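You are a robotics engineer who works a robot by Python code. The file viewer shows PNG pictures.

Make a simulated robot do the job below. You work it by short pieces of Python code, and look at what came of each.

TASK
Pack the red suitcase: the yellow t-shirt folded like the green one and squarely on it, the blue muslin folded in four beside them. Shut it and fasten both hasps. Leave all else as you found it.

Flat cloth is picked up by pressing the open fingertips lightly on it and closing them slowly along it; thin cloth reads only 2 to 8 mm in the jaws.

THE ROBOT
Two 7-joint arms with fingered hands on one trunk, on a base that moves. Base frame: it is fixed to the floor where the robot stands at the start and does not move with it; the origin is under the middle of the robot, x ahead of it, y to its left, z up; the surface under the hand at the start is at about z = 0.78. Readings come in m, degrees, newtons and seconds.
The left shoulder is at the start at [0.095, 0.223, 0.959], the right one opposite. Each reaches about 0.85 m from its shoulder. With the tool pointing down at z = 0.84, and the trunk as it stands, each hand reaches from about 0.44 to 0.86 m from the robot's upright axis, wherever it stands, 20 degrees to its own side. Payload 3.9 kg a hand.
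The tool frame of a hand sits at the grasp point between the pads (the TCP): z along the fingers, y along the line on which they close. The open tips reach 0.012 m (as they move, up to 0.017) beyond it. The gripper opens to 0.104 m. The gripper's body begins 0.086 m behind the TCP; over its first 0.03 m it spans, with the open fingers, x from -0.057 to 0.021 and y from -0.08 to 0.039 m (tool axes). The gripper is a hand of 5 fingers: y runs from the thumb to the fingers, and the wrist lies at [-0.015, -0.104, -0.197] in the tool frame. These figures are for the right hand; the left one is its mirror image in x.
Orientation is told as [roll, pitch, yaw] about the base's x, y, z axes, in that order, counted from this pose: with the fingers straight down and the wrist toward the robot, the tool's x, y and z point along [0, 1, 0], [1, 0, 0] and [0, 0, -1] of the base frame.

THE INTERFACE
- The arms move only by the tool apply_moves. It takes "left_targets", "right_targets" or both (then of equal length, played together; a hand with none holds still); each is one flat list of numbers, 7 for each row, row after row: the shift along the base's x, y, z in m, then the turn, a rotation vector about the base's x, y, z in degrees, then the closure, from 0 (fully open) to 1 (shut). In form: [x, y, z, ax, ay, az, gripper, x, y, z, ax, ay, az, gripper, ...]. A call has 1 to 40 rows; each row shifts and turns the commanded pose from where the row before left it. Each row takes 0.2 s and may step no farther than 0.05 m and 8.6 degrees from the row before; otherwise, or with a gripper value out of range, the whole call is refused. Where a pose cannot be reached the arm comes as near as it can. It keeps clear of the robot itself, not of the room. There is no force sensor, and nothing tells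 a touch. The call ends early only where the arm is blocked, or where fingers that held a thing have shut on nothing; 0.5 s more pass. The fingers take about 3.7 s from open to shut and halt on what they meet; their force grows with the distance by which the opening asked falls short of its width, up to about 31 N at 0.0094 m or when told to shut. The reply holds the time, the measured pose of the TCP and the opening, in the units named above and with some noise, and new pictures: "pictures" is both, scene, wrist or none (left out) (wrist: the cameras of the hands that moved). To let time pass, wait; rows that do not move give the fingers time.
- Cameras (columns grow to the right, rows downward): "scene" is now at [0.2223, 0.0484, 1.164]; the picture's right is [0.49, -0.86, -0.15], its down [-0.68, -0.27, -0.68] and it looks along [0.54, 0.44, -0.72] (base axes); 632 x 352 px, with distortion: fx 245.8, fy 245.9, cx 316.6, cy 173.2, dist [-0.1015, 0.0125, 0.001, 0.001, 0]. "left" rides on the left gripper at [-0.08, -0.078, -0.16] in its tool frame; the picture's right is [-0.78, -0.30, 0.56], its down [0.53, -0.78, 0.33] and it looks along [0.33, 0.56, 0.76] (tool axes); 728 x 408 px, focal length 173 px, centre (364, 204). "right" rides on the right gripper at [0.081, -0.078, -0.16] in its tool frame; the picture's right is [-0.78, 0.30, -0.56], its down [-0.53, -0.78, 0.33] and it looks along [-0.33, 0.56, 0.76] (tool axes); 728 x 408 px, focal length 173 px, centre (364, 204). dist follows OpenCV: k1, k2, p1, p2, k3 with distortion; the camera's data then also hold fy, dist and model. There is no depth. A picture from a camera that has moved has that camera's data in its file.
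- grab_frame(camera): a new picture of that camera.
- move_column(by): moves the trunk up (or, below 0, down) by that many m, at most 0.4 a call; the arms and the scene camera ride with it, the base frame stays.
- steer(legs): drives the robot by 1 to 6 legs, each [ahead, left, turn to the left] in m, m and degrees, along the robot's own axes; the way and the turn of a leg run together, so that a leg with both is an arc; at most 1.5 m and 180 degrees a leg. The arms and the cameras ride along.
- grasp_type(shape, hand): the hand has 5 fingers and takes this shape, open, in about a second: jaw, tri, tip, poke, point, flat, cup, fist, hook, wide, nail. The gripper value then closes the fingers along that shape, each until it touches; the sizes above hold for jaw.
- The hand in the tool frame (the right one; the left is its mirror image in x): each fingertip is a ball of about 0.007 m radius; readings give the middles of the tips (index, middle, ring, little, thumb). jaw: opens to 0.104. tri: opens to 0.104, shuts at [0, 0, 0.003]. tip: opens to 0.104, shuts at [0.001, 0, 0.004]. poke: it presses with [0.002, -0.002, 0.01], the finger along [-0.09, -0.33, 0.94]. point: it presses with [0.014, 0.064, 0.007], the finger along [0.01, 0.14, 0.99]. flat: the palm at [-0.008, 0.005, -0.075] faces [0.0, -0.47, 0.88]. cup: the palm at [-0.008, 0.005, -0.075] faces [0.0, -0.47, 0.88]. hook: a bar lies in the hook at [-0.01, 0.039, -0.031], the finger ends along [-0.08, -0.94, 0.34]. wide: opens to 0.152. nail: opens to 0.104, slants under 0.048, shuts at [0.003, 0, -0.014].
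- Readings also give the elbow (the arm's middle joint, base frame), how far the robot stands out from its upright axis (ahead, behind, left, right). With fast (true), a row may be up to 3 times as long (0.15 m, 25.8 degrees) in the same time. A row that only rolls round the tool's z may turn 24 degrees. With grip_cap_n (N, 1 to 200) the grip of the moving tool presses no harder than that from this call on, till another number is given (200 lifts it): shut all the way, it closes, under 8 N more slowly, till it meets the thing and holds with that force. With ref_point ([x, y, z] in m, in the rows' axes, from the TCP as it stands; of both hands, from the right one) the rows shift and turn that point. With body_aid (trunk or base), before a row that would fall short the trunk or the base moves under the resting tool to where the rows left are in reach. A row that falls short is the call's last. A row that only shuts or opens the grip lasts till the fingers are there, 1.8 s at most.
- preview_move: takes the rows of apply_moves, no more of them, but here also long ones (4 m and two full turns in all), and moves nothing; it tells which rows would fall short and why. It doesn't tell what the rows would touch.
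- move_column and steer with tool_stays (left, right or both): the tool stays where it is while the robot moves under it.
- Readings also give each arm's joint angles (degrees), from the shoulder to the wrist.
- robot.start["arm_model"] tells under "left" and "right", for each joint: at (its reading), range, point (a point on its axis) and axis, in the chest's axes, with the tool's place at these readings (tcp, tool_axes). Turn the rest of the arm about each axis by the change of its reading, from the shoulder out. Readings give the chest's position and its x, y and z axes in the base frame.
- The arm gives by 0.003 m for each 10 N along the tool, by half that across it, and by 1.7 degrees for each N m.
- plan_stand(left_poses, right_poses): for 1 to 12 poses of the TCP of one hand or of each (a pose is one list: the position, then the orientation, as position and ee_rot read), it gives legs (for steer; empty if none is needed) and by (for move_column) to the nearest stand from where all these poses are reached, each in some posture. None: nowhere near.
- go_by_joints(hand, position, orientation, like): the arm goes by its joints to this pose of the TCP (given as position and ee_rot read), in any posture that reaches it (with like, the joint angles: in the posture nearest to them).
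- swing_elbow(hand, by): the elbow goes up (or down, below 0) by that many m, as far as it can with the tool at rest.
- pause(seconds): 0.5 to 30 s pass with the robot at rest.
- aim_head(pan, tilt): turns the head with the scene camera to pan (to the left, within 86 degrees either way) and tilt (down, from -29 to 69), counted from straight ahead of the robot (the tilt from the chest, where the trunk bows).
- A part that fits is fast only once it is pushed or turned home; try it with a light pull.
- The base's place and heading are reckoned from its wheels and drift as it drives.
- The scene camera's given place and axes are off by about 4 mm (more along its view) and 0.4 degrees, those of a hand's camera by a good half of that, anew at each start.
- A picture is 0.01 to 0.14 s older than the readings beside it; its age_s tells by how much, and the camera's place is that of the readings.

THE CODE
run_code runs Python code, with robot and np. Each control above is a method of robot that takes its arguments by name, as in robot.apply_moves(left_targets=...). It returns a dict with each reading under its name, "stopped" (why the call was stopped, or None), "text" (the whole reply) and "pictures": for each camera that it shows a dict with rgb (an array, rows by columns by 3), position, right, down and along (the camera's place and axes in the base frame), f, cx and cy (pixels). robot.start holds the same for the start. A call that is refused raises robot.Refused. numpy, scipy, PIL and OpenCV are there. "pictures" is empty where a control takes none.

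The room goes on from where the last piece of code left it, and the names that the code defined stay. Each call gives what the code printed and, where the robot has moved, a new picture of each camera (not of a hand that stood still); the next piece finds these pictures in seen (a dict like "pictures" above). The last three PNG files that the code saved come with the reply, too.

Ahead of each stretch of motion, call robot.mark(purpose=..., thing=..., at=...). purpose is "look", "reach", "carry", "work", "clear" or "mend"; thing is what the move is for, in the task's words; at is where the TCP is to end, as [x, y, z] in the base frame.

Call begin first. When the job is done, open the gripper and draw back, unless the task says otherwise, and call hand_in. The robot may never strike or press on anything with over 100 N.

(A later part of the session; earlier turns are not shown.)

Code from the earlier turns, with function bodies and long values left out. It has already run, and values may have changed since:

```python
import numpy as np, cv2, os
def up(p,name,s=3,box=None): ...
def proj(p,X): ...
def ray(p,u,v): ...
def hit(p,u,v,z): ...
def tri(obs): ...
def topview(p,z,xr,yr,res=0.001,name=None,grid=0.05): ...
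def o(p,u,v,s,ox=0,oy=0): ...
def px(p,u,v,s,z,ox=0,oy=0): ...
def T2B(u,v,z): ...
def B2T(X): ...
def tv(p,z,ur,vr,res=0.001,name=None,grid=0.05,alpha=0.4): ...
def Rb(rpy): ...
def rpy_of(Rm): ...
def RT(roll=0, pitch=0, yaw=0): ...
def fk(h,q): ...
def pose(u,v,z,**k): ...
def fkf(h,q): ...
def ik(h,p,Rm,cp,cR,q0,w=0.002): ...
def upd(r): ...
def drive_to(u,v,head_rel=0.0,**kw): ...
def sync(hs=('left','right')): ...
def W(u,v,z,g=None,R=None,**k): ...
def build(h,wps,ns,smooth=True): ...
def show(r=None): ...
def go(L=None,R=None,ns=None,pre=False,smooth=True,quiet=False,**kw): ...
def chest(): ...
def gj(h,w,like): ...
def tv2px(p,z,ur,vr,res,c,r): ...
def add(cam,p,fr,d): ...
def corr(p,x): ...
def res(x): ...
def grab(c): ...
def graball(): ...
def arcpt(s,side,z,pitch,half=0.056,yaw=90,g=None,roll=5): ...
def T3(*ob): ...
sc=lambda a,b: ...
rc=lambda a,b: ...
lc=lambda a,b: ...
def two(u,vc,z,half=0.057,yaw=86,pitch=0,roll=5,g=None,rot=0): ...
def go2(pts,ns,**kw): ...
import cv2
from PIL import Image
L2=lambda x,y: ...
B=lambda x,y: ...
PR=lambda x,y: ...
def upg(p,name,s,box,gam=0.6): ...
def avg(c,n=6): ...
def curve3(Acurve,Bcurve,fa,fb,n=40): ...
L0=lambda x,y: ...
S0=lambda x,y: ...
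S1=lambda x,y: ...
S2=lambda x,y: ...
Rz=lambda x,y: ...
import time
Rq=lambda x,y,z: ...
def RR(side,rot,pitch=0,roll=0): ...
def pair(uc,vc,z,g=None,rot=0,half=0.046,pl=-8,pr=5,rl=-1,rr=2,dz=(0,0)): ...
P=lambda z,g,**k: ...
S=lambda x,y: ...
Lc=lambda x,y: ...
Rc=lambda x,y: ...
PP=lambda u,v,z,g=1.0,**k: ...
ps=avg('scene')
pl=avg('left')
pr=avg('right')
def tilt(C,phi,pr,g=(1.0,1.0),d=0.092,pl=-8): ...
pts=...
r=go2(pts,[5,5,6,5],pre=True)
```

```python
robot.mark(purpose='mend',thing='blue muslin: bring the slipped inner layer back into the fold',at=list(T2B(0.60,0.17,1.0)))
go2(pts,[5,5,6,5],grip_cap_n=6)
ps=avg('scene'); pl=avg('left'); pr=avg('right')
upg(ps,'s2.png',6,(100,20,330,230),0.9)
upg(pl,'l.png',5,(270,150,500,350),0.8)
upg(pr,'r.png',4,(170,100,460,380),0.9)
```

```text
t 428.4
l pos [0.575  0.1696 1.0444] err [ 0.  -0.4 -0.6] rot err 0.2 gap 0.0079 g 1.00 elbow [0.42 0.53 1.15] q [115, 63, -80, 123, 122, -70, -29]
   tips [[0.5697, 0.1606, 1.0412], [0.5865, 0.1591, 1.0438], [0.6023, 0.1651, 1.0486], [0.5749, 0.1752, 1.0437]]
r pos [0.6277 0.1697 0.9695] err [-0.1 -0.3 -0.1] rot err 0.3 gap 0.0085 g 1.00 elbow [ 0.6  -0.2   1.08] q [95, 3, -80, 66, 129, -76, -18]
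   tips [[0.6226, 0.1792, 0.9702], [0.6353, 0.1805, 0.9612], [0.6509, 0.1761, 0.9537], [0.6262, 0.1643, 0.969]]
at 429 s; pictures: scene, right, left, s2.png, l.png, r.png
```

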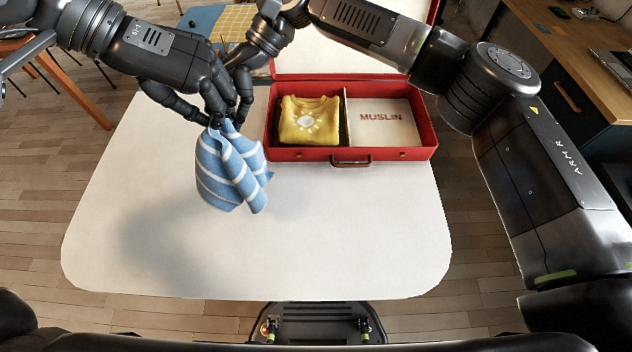

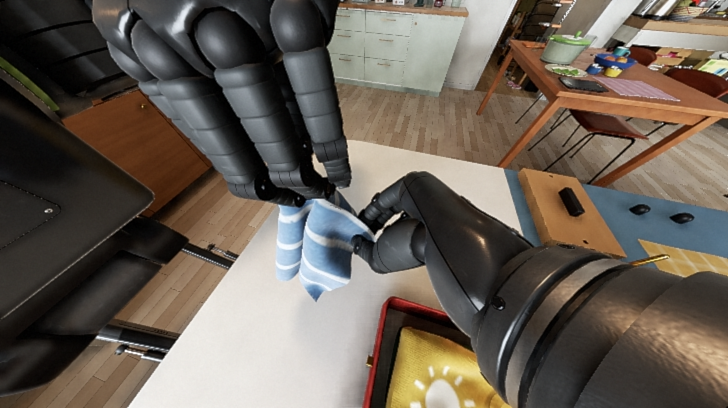

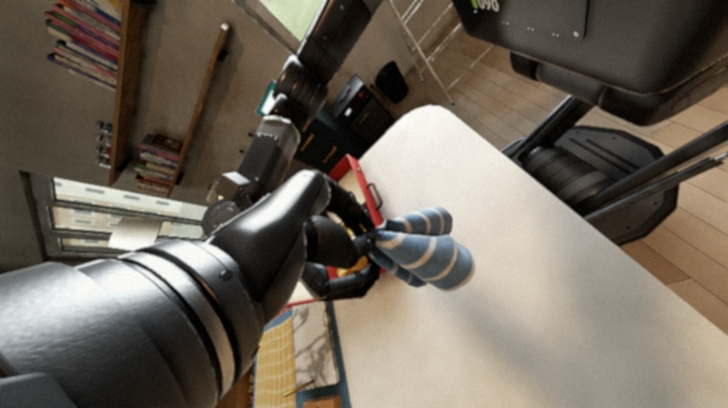

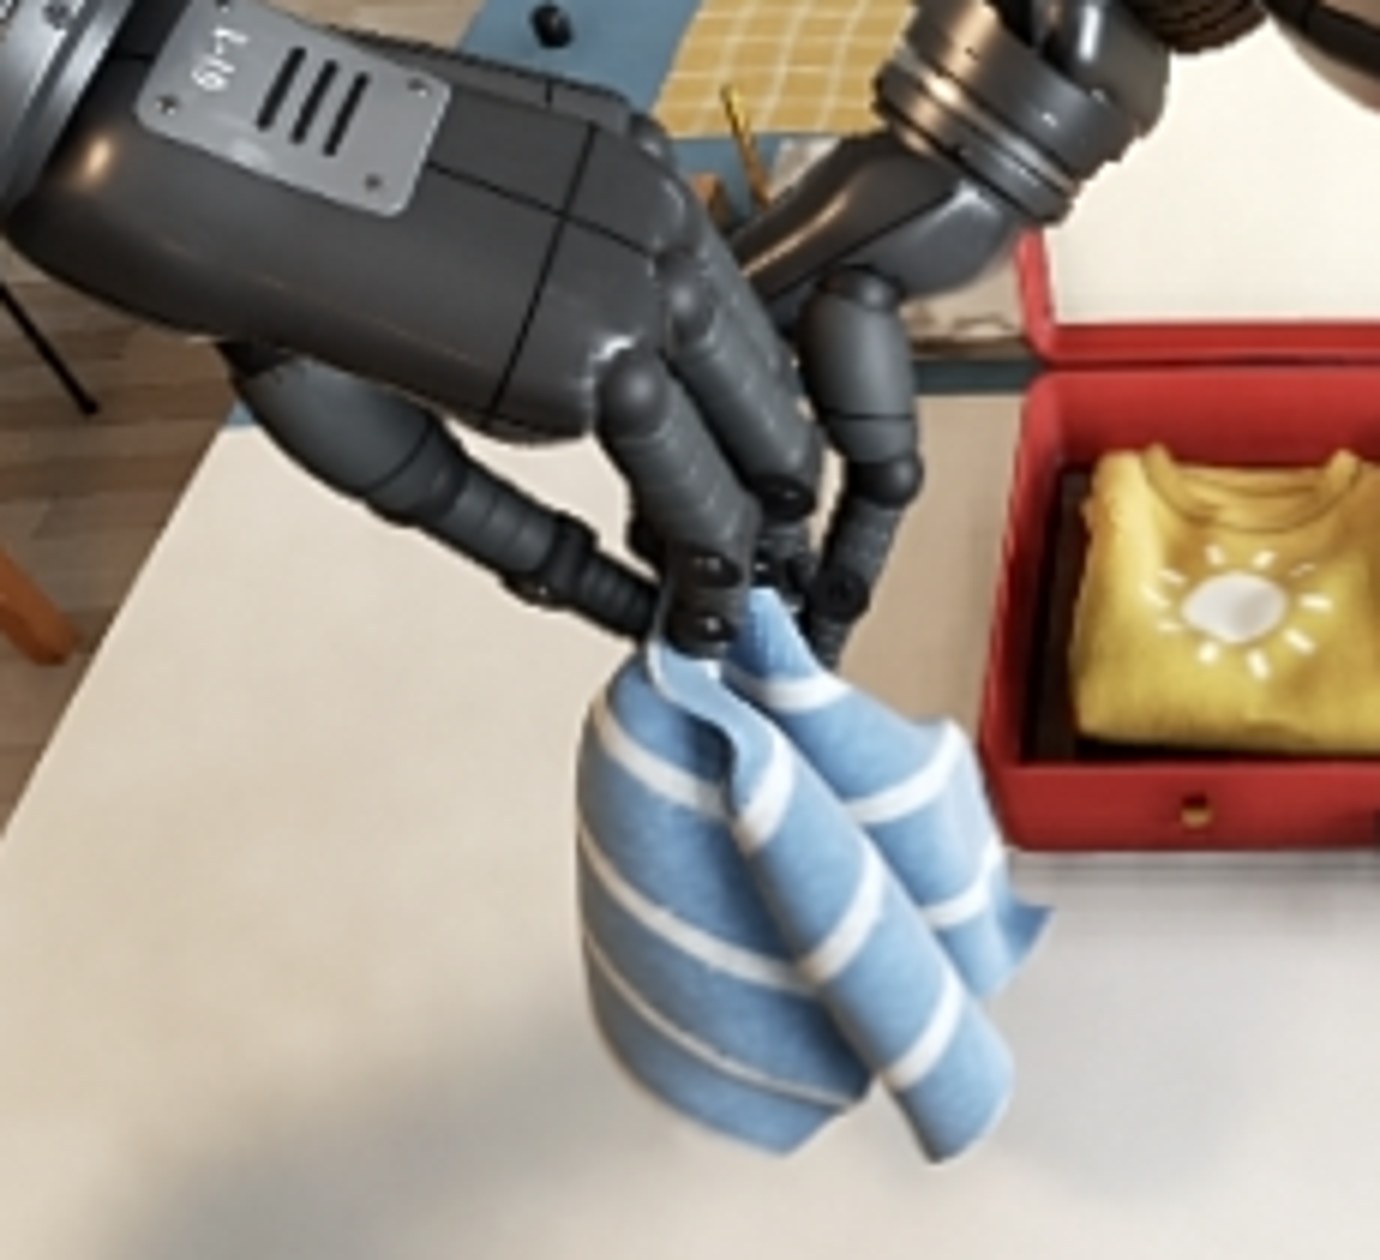

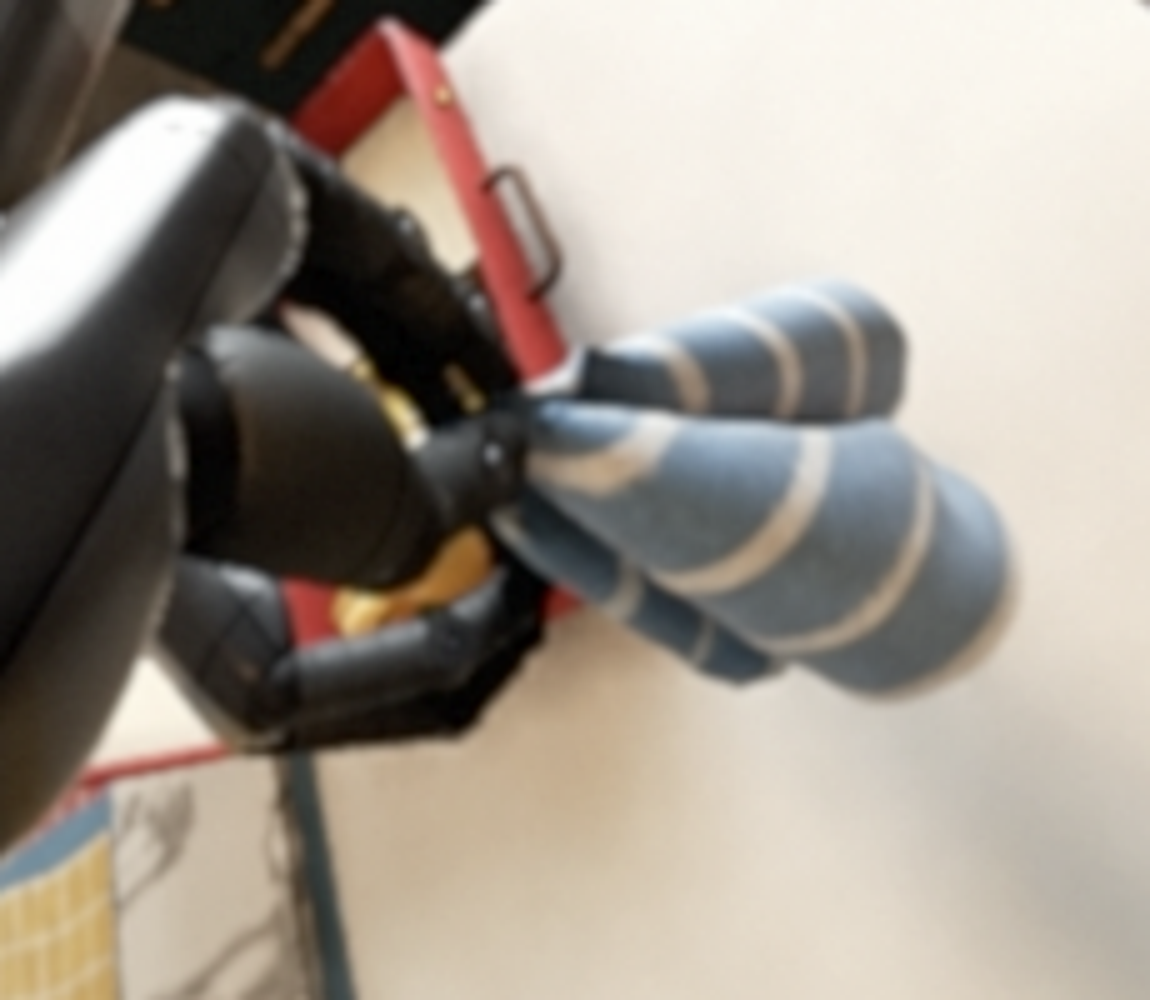

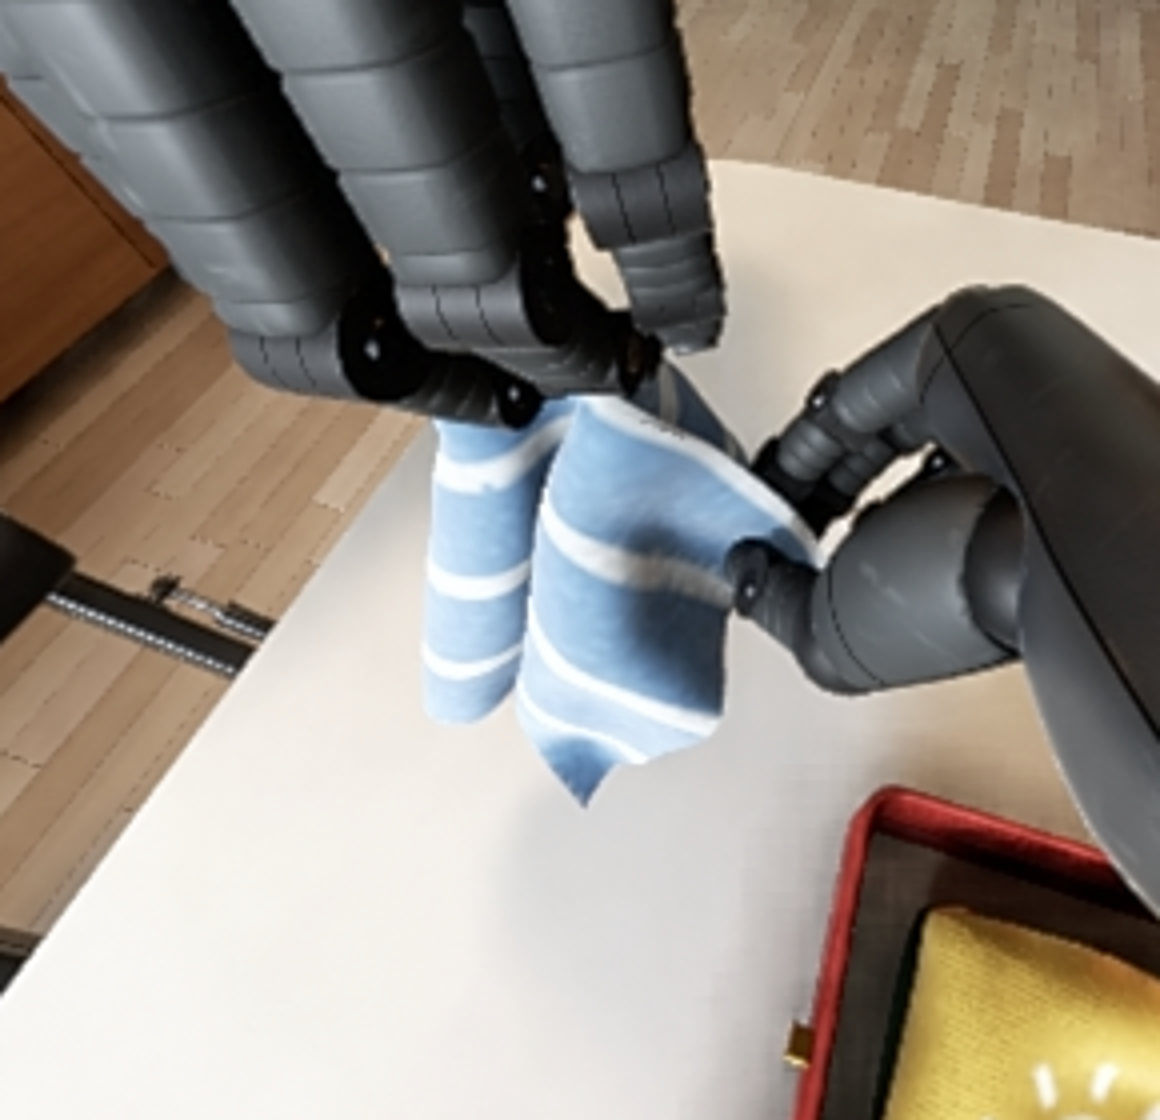

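```python
L=[W(0.575,0.172,1.048,0.7),W(0.565,0.21,1.075,0.55),W(0.56,0.34,1.06,0.5,yaw=-88,pitch=-4),W(0.56,0.46,1.02,0.5,yaw=-85)]
Rr=[W(0.628,0.17,0.97),W(0.63,0.17,0.972),W(0.60,0.19,1.06,yaw=88,pitch=15,roll=1),W(0.54,0.25,1.15,yaw=82,pitch=0,roll=1)]
r=go(L,Rr,[4,3,5,6],pre=True)
if 'every row' in r['text']:
    go(L,Rr,[4,3,5,6],grip_cap_n=6)
    ps=avg('scene'); pl=avg('left'); pr=avg('right')
    upg(ps,'s2.png',4.5,(40,0,320,270),0.9)
    upg(pl,'l.png',3,(200,0,600,350),0.8)
    upg(pr,'r.png',4,(230,130,470,380),0.9)
```

```text
left rows 18 max step 0.029 m 0.9 deg
right rows 18 max step 0.025 m 4.0 deg
every row is in reach
left fingertips at the last pose, as now bent (base frame): [[0.394, 0.595, 1.017], [0.41, 0.601, 1.017], [0.424, 0.612, 1.02], [0.439, 0.615, 1.032], [0.393, 0.612, 1.019]]
right fingertips at the last pose, as now bent (base frame): [[0.434, 0.408, 1.147], [0.449, 0.412, 1.147], [0.467, 0.41, 1.15], [0.481, 0.415, 1.162], [0.44, 0.394, 1.149]]
t 433.6
l pos [0.5598 0.4588 1.0194] err [-0.2 -1.2 -0.6] rot err 0.2 gap 0.0502 g 0.50 elbow [0.29 0.57 1.1 ] q [109, 89, -79, 95, 129, -102, -68]
   tips [[0.5562, 0.4246, 1.0153], [0.5735, 0.4273, 1.0153], [0.5905, 0.429, 1.0195], [0.5568, 0.4925, 1.0163]]
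r pos [0.5401 0.2488 1.1504] err [ 0.1 -1.2  0.4] rot err 0.1 gap 0.0085 g 1.00 elbow [ 0.53 -0.16  1.29] q [134, -4, -83, 81, 120, -61, 10]
   tips [[0.5371, 0.2589, 1.1481], [0.5526, 0.2578, 1.1479], [0.5689, 0.2508, 1.1505], [0.5384, 0.2436, 1.1491]]
at 434 s; pictures: scene, right, left, s2.png, l.png, r.png
```

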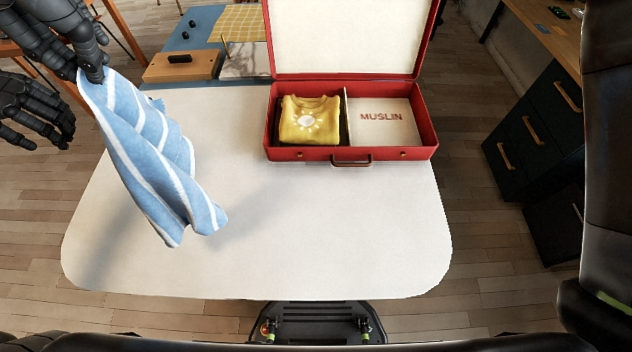

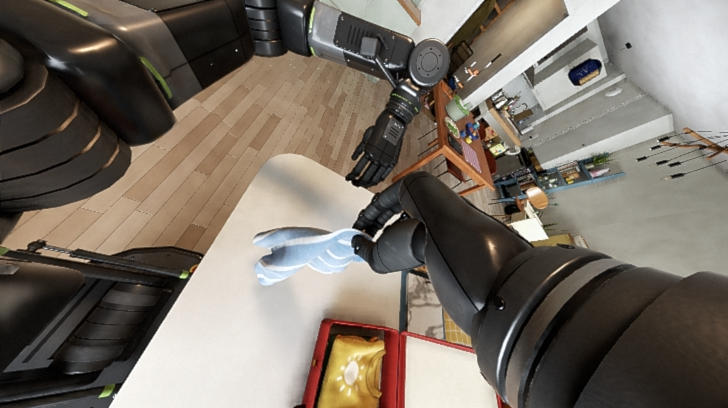

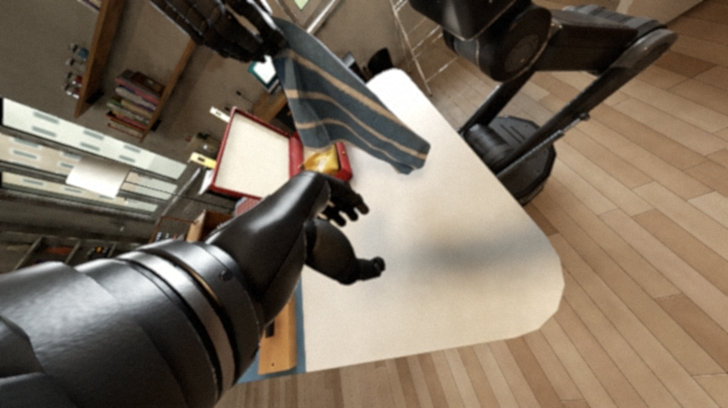

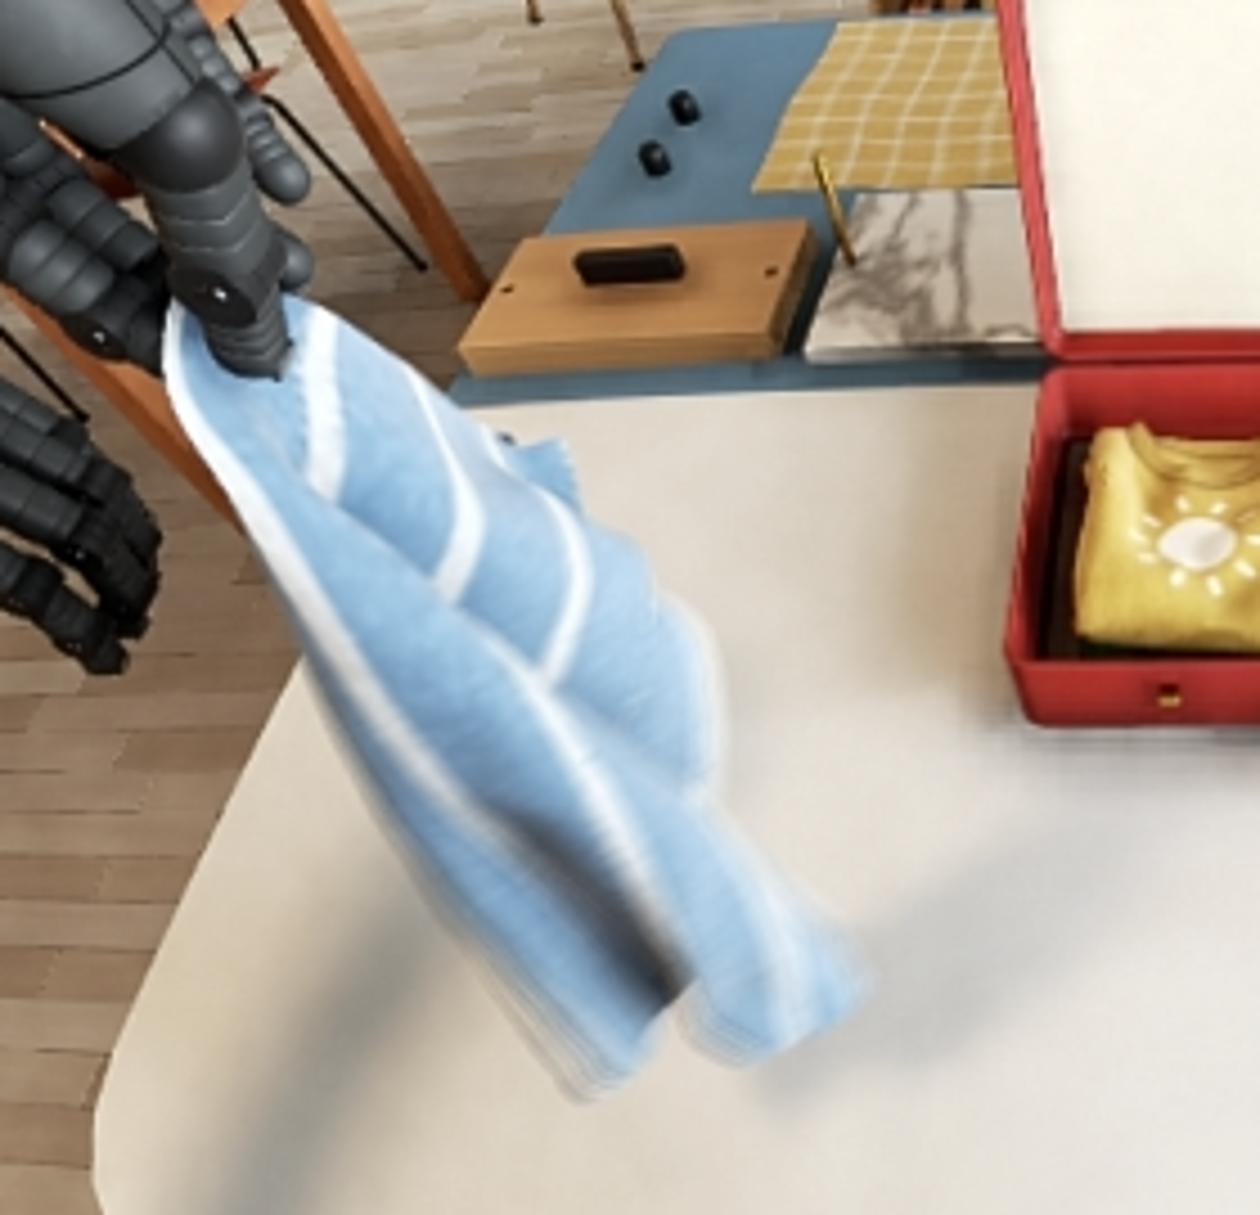

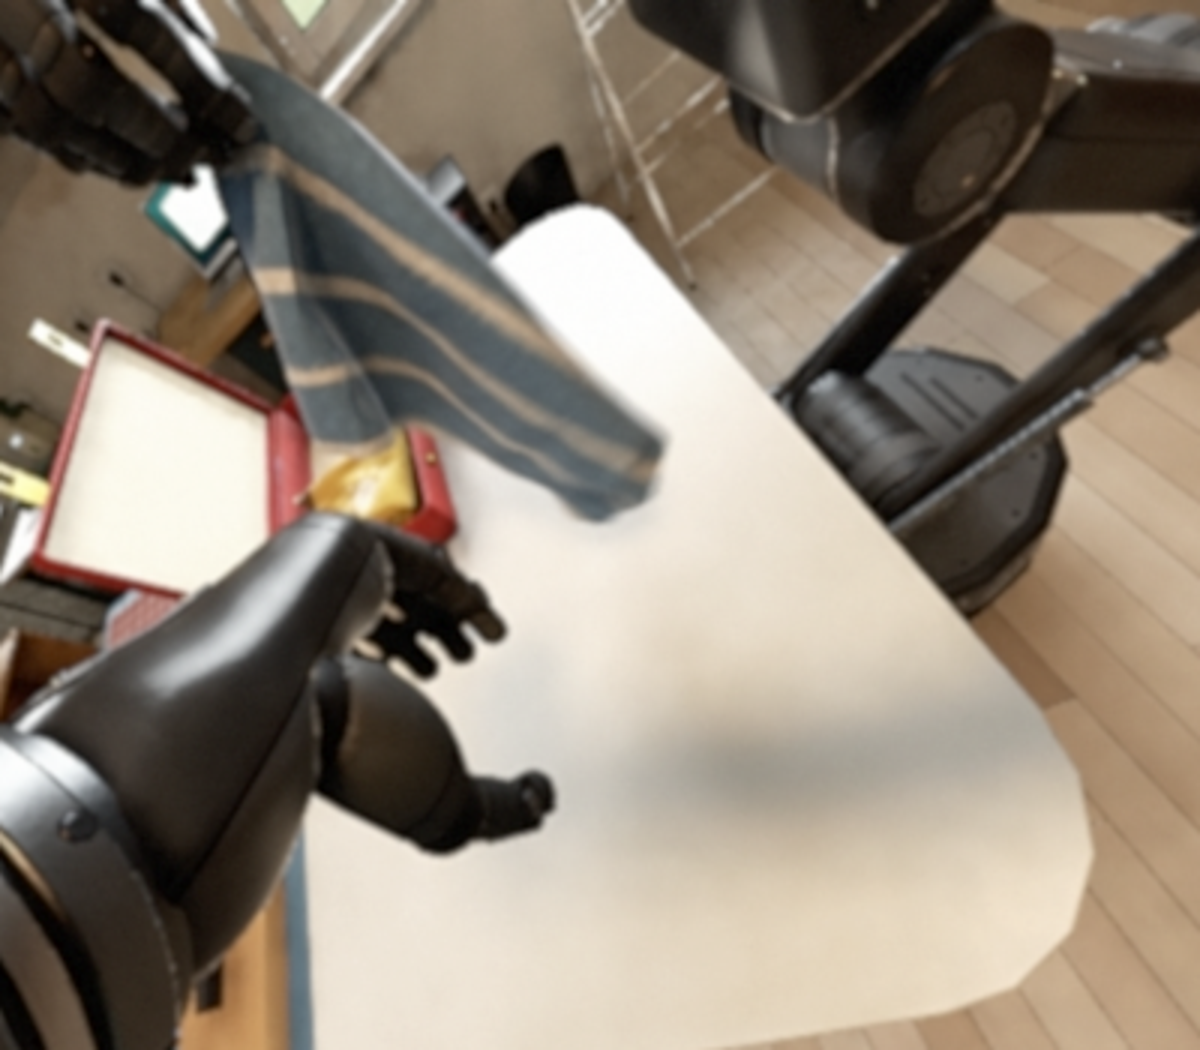

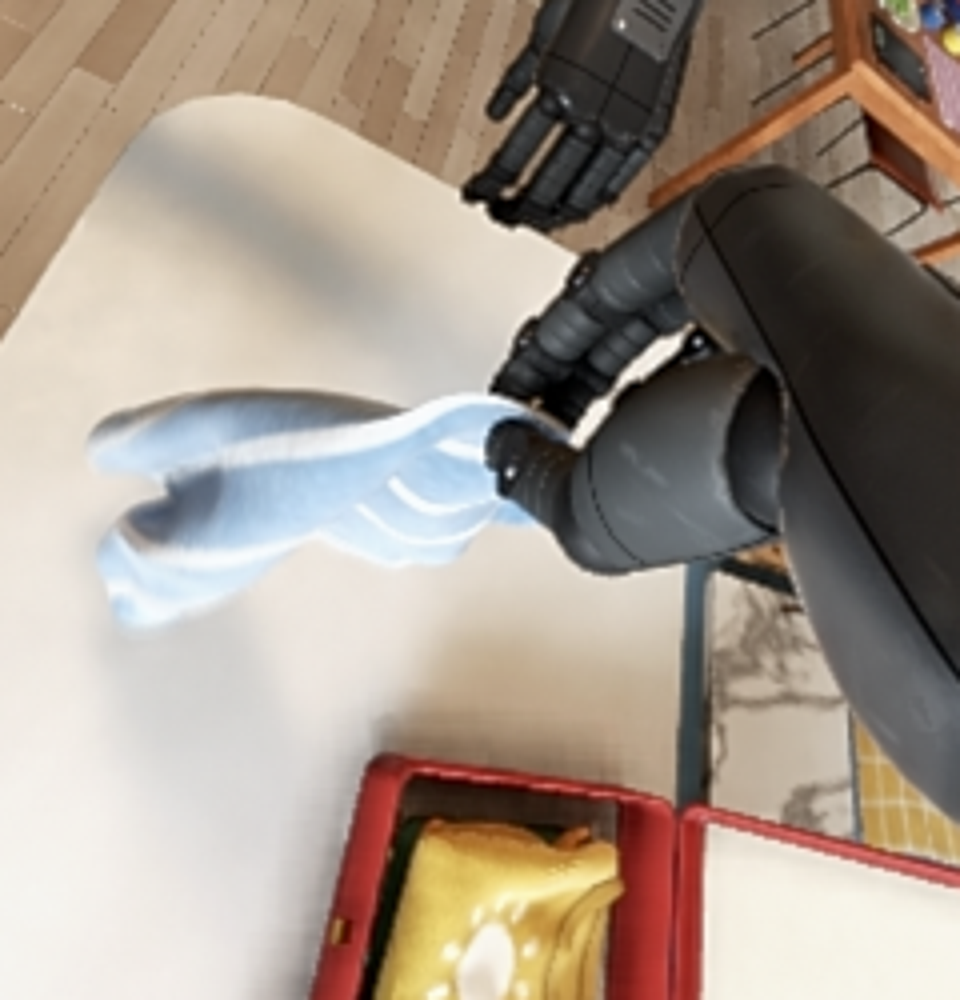

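```python
time.sleep(2.5)
ps=avg('scene'); pl=avg('left'); pr=avg('right')
upg(ps,'s2.png',8,(70,50,240,210),0.9)
upg(pl,'l.png',7,(260,10,450,190),0.7)
upg(pr,'r.png',9,(240,200,400,300),1.1)
```

```text
at 438 s; pictures: s2.png, l.png, r.png
```

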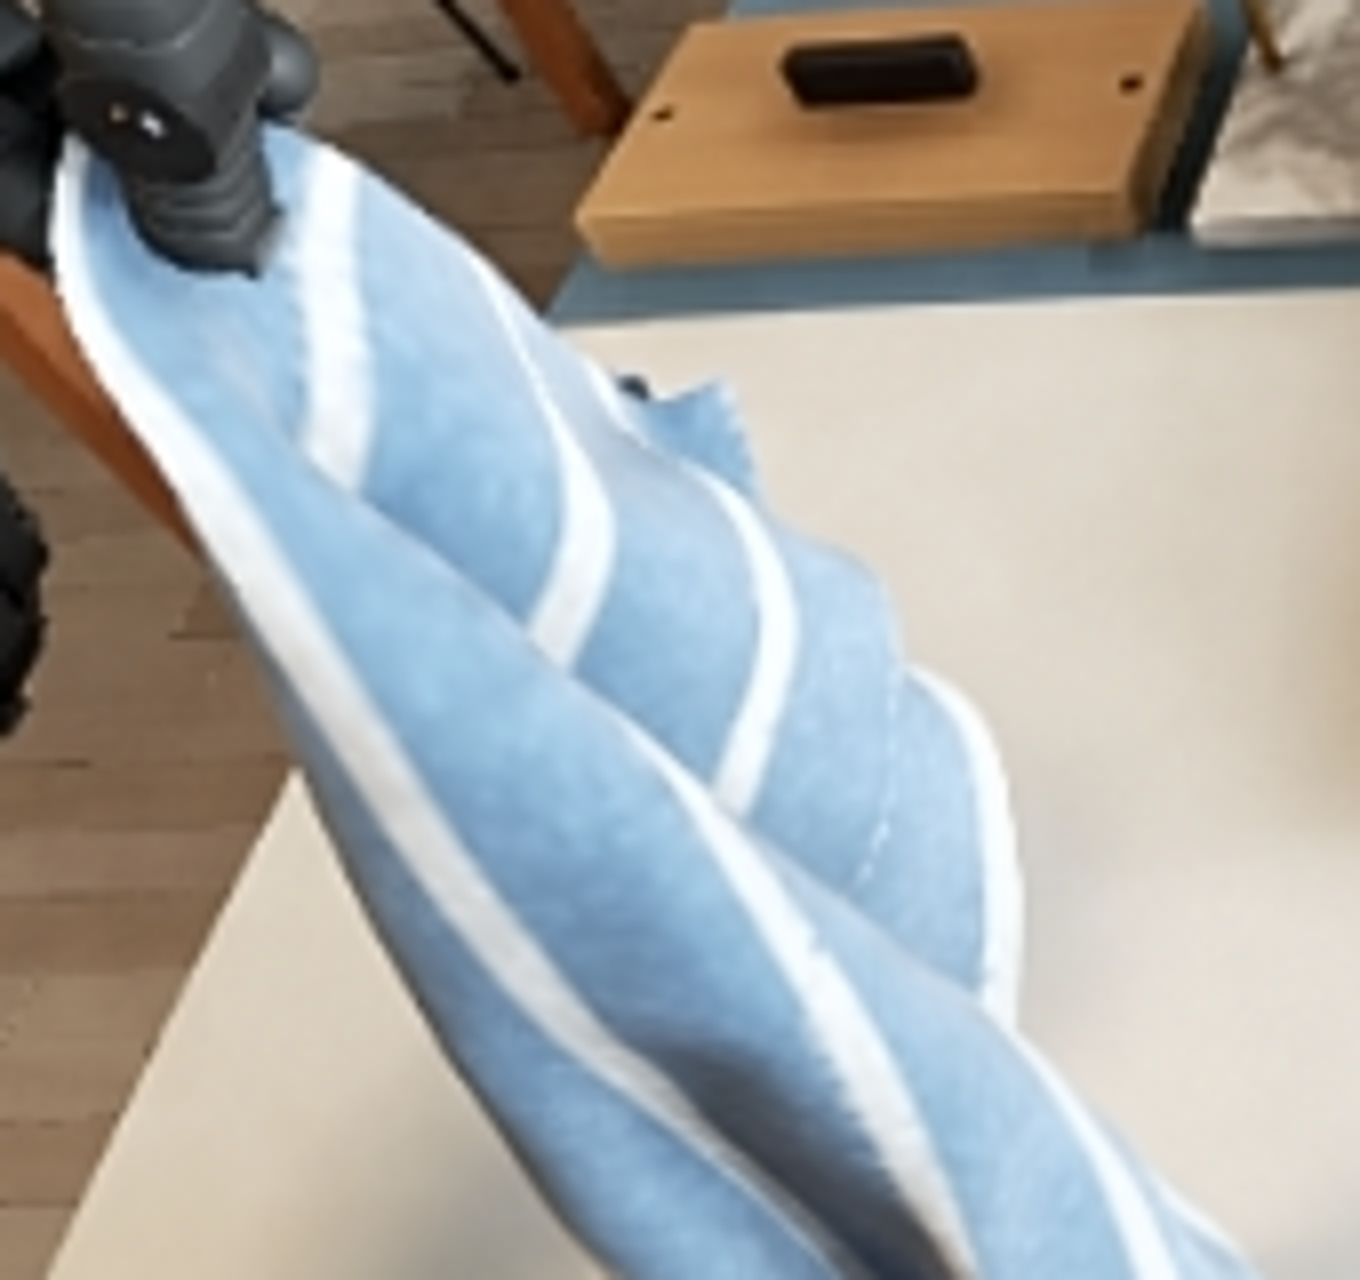

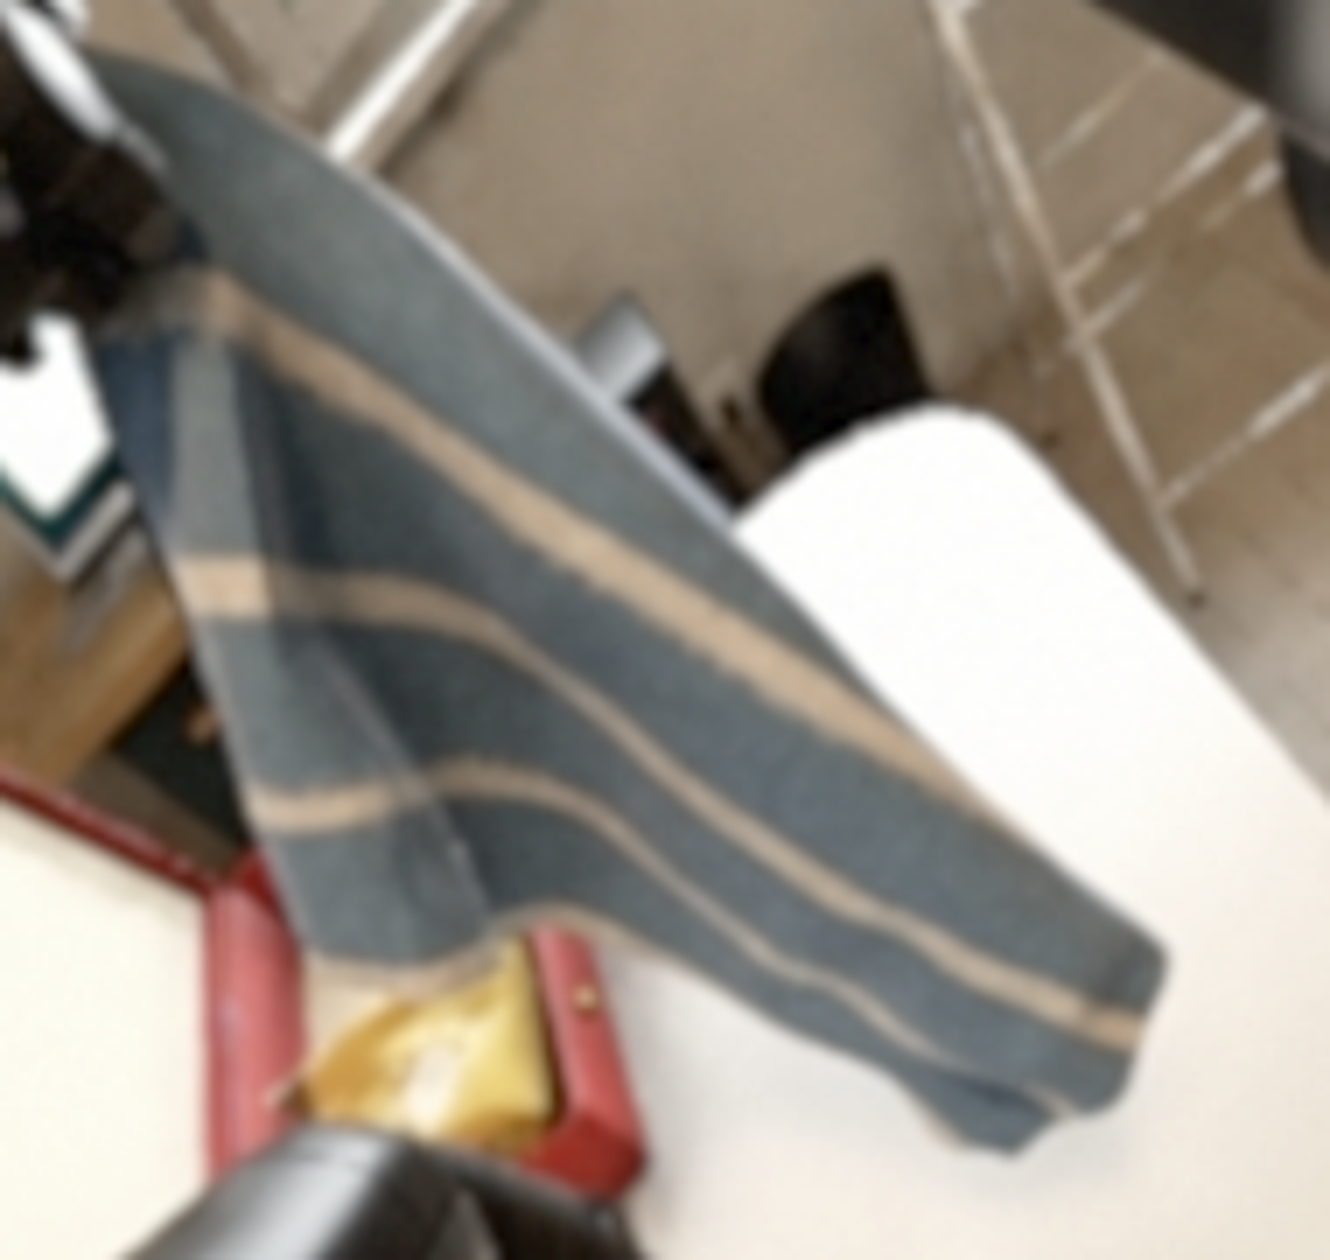

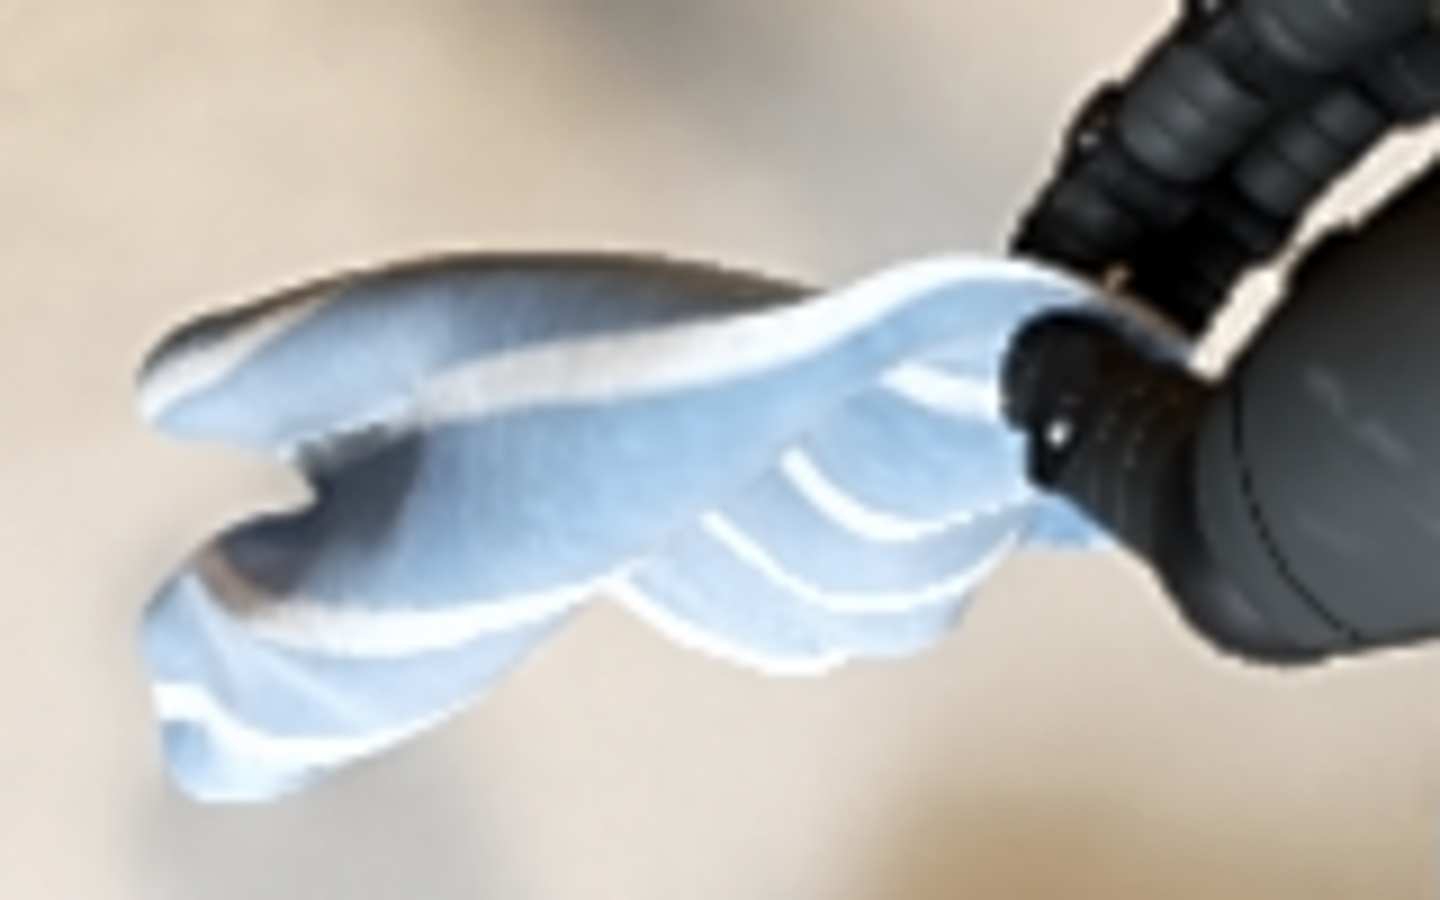

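```python
def ray_pts(p,x,y,zs): return [hit(p,x,y,z) for z in zs]
im=np.array(Image.fromarray((255*(pl['rgb']/255.)**0.7).astype(np.uint8)[110:200,270:370]).resize((1400,1260),Image.LANCZOS))
imr=np.array(Image.fromarray(pr['rgb'][220:290,310:390]).resize((1120,980),Image.LANCZOS))
for (x,y),col in [((722,380),(255,0,0)),((632,385),(0,255,0)),((880,590),(255,0,255)),((1000,750),(0,0,255))]:
    a=o(ps,x,y,8,70,50)
    for z in np.arange(0.94,1.09,0.01):
        X=hit(ps,a[1],a[2],z) if len(a)==3 else None
        q=proj(pl,X); c=(int((q[0]+0.5-270)*14),int((q[1]+0.5-110)*14)); cv2.circle(im,c,3,col,-1); cv2.putText(im,'%d'%round(z*100),c,0,0.45,col,1)
        q=proj(pr,X); c=(int((q[0]+0.5-310)*14),int((q[1]+0.5-220)*14)); cv2.circle(imr,c,3,col,-1); cv2.putText(imr,'%d'%round(z*100),c,0,0.45,col,1)
Image.fromarray(im).save('l.png'); Image.fromarray(imr).save('r.png')
```

```text
at 438 s; pictures: l.png, r.png
```

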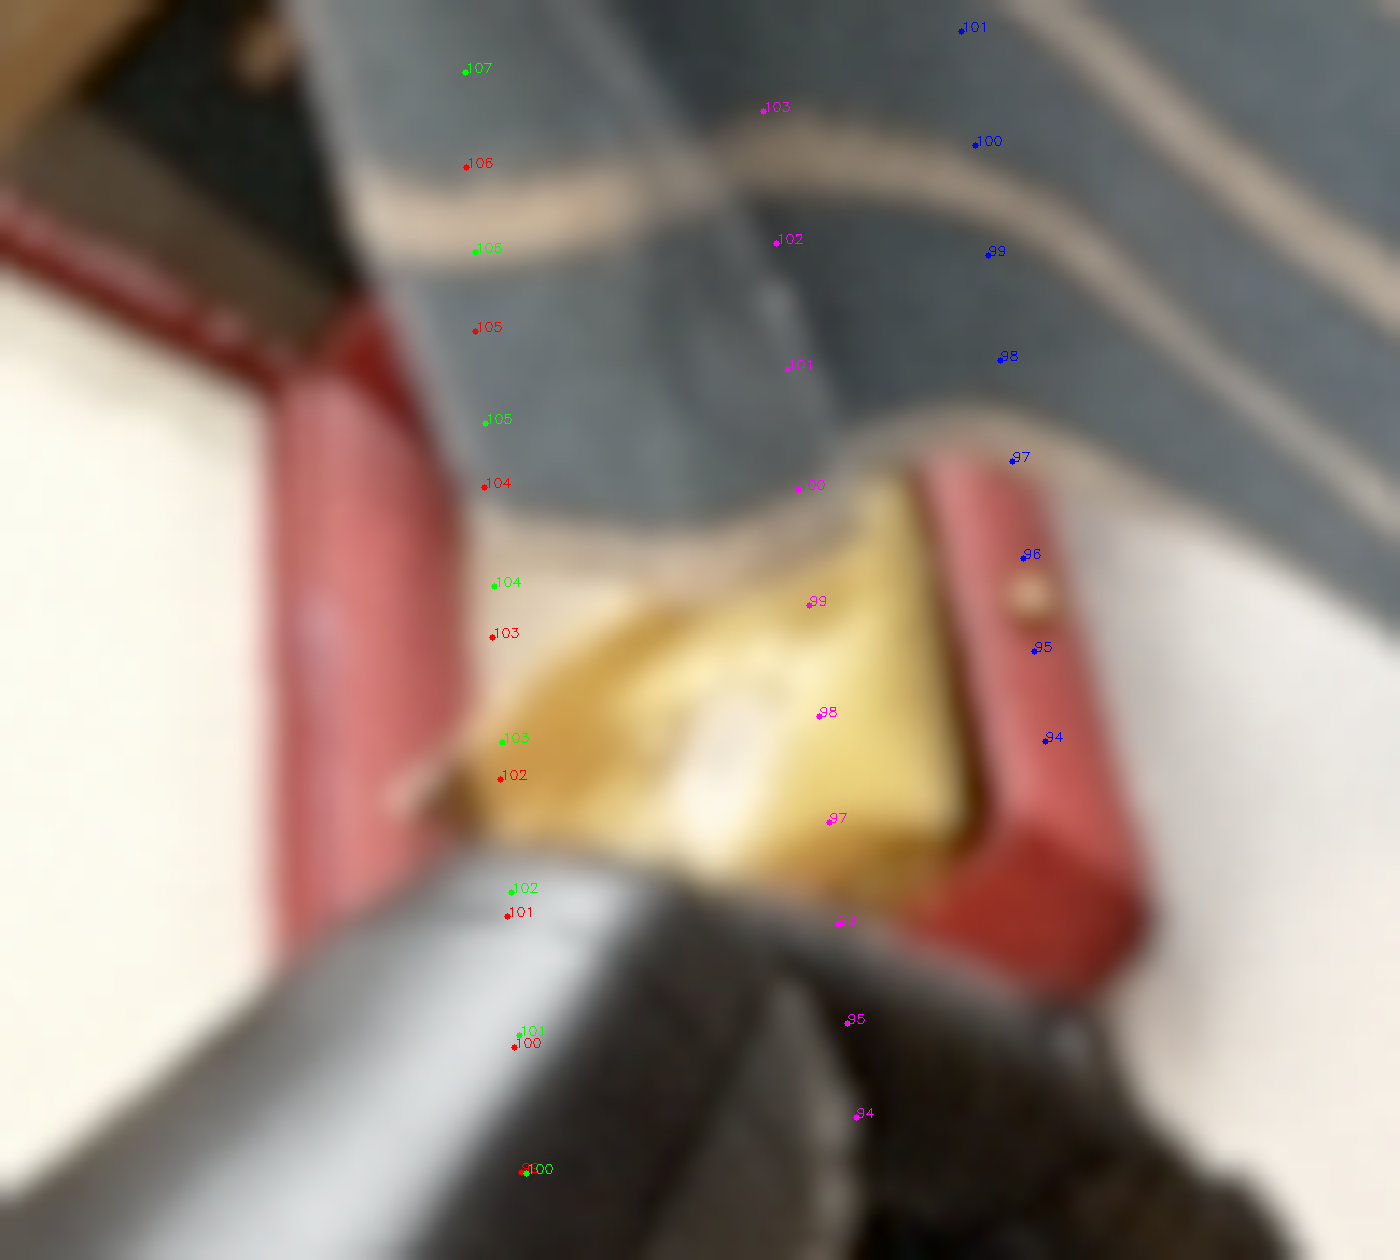

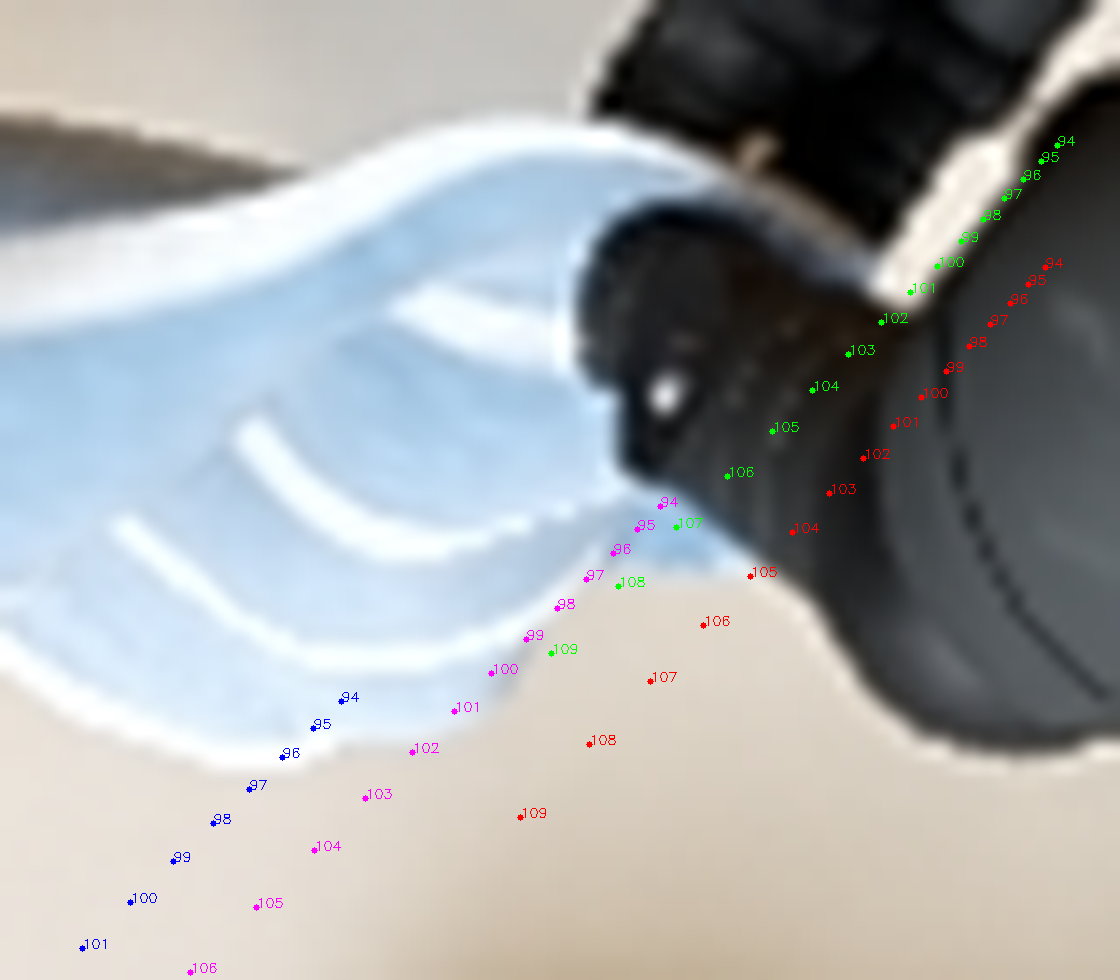

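```python
def sp(x,y,z): a=o(ps,x,y,8,70,50); return B2T(hit(ps,a[1],a[2],z)).round(3)
print('N',sp(632,385,1.042),'R',sp(722,380,1.048),sp(722,380,1.04))
print('R edge',sp(880,590,1.008),'white edge',sp(1000,750,0.97))
M=np.array([0.54,0.249,1.15])
for n,X in (('N',sp(632,385,1.042)),('R',sp(722,380,1.048))): print(n,np.linalg.norm(X-M))
# left layer points: stripe ends on far edge
for n,(x,y) in {'s2':(185,580),'s1':(250,810),'s0':(315,975),'bend':(410,985),'ridge':(470,860)}.items():
    a=o(pl,x,y,7,260,10)
    c=B2T(pl['position']); d=B2T(hit(pl,a[1],a[2],1.0))-c
    print(n,[(c+d*(v-c[1])/d[1]).round(3).tolist() for v in (0.24,0.26,0.28)])
```

```text
N [0.623 0.281 1.042] R [0.616 0.257 1.048] [0.625 0.264 1.04 ]
R edge [0.6   0.239 1.008] white edge [0.59  0.227 0.97 ]
N 0.13991783303067543
R 0.12745195173083843
s2 [[0.586, 0.24, 1.103], [0.578, 0.26, 1.108], [0.571, 0.28, 1.113]]
s1 [[0.619, 0.24, 1.062], [0.609, 0.26, 1.07], [0.599, 0.28, 1.078]]
s0 [[0.647, 0.24, 1.02], [0.635, 0.26, 1.031], [0.623, 0.28, 1.042]]
bend [[0.631, 0.24, 0.999], [0.621, 0.26, 1.011], [0.61, 0.28, 1.024]]
ridge [[0.59, 0.24, 1.016], [0.582, 0.26, 1.027], [0.574, 0.28, 1.038]]
at 438 s; pictures: none, as the robot has not moved
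```

```python
robot.mark(purpose='reach',thing='blue muslin: the two loose corners together',at=list(T2B(0.603,0.268,1.046)))
RL=RR(1,0,26,-1)
L=[W(0.645,0.39,1.045,0.4,R=RR(1,3,14,-1)),W(0.668,0.29,1.06,0.33,R=RL),W(0.648,0.27,1.056,0.33,R=RL)]
r=go(L+[W(0.603,0.268,1.046)],None,[5,5,3,4],pre=True)
if 'every row' in r['text']:
    go(L,None,[5,5,3])
    ps=avg('scene'); pl=avg('left'); pr=avg('right')
    upg(ps,'s2.png',8,(70,30,240,190),0.9)
    upg(pl,'l.png',5,(280,100,520,340),0.7)
    upg(pr,'r.png',7,(260,150,440,300),1.0)
```

```text
left rows 17 max step 0.026 m 2.8 deg
every row is in reach
left fingertips at the last pose, as now bent (base frame): [[0.498, 0.402, 1.045], [0.512, 0.407, 1.038], [0.529, 0.412, 1.034], [0.547, 0.416, 1.038], [0.484, 0.467, 1.043]]
t 441.4
l pos [0.647 0.269 1.055] err [-1. -1. -1.] rot err 0.3 gap 0.0714 g 0.33 elbow [0.48 0.49 1.14] q [110, 51, -86, 77, 141, -103, -42]
   tips [[0.6398, 0.2272, 1.0547], [0.6554, 0.2284, 1.0471], [0.6727, 0.2268, 1.0433], [0.6455, 0.3117, 1.0511]]
r pos [0.5399 0.2495 1.1501] err [-0.1 -0.5  0.1] rot err 0.1 gap 0.0085 g 1.00 elbow [ 0.53 -0.16  1.29] q [134, -4, -83, 81, 120, -61, 10]
   tips [[0.5369, 0.2596, 1.1478], [0.5524, 0.2585, 1.1476], [0.5687, 0.2515, 1.1502], [0.5382, 0.2443, 1.1488]]
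at 441 s; pictures: scene, left, s2.png, l.png, r.png
```

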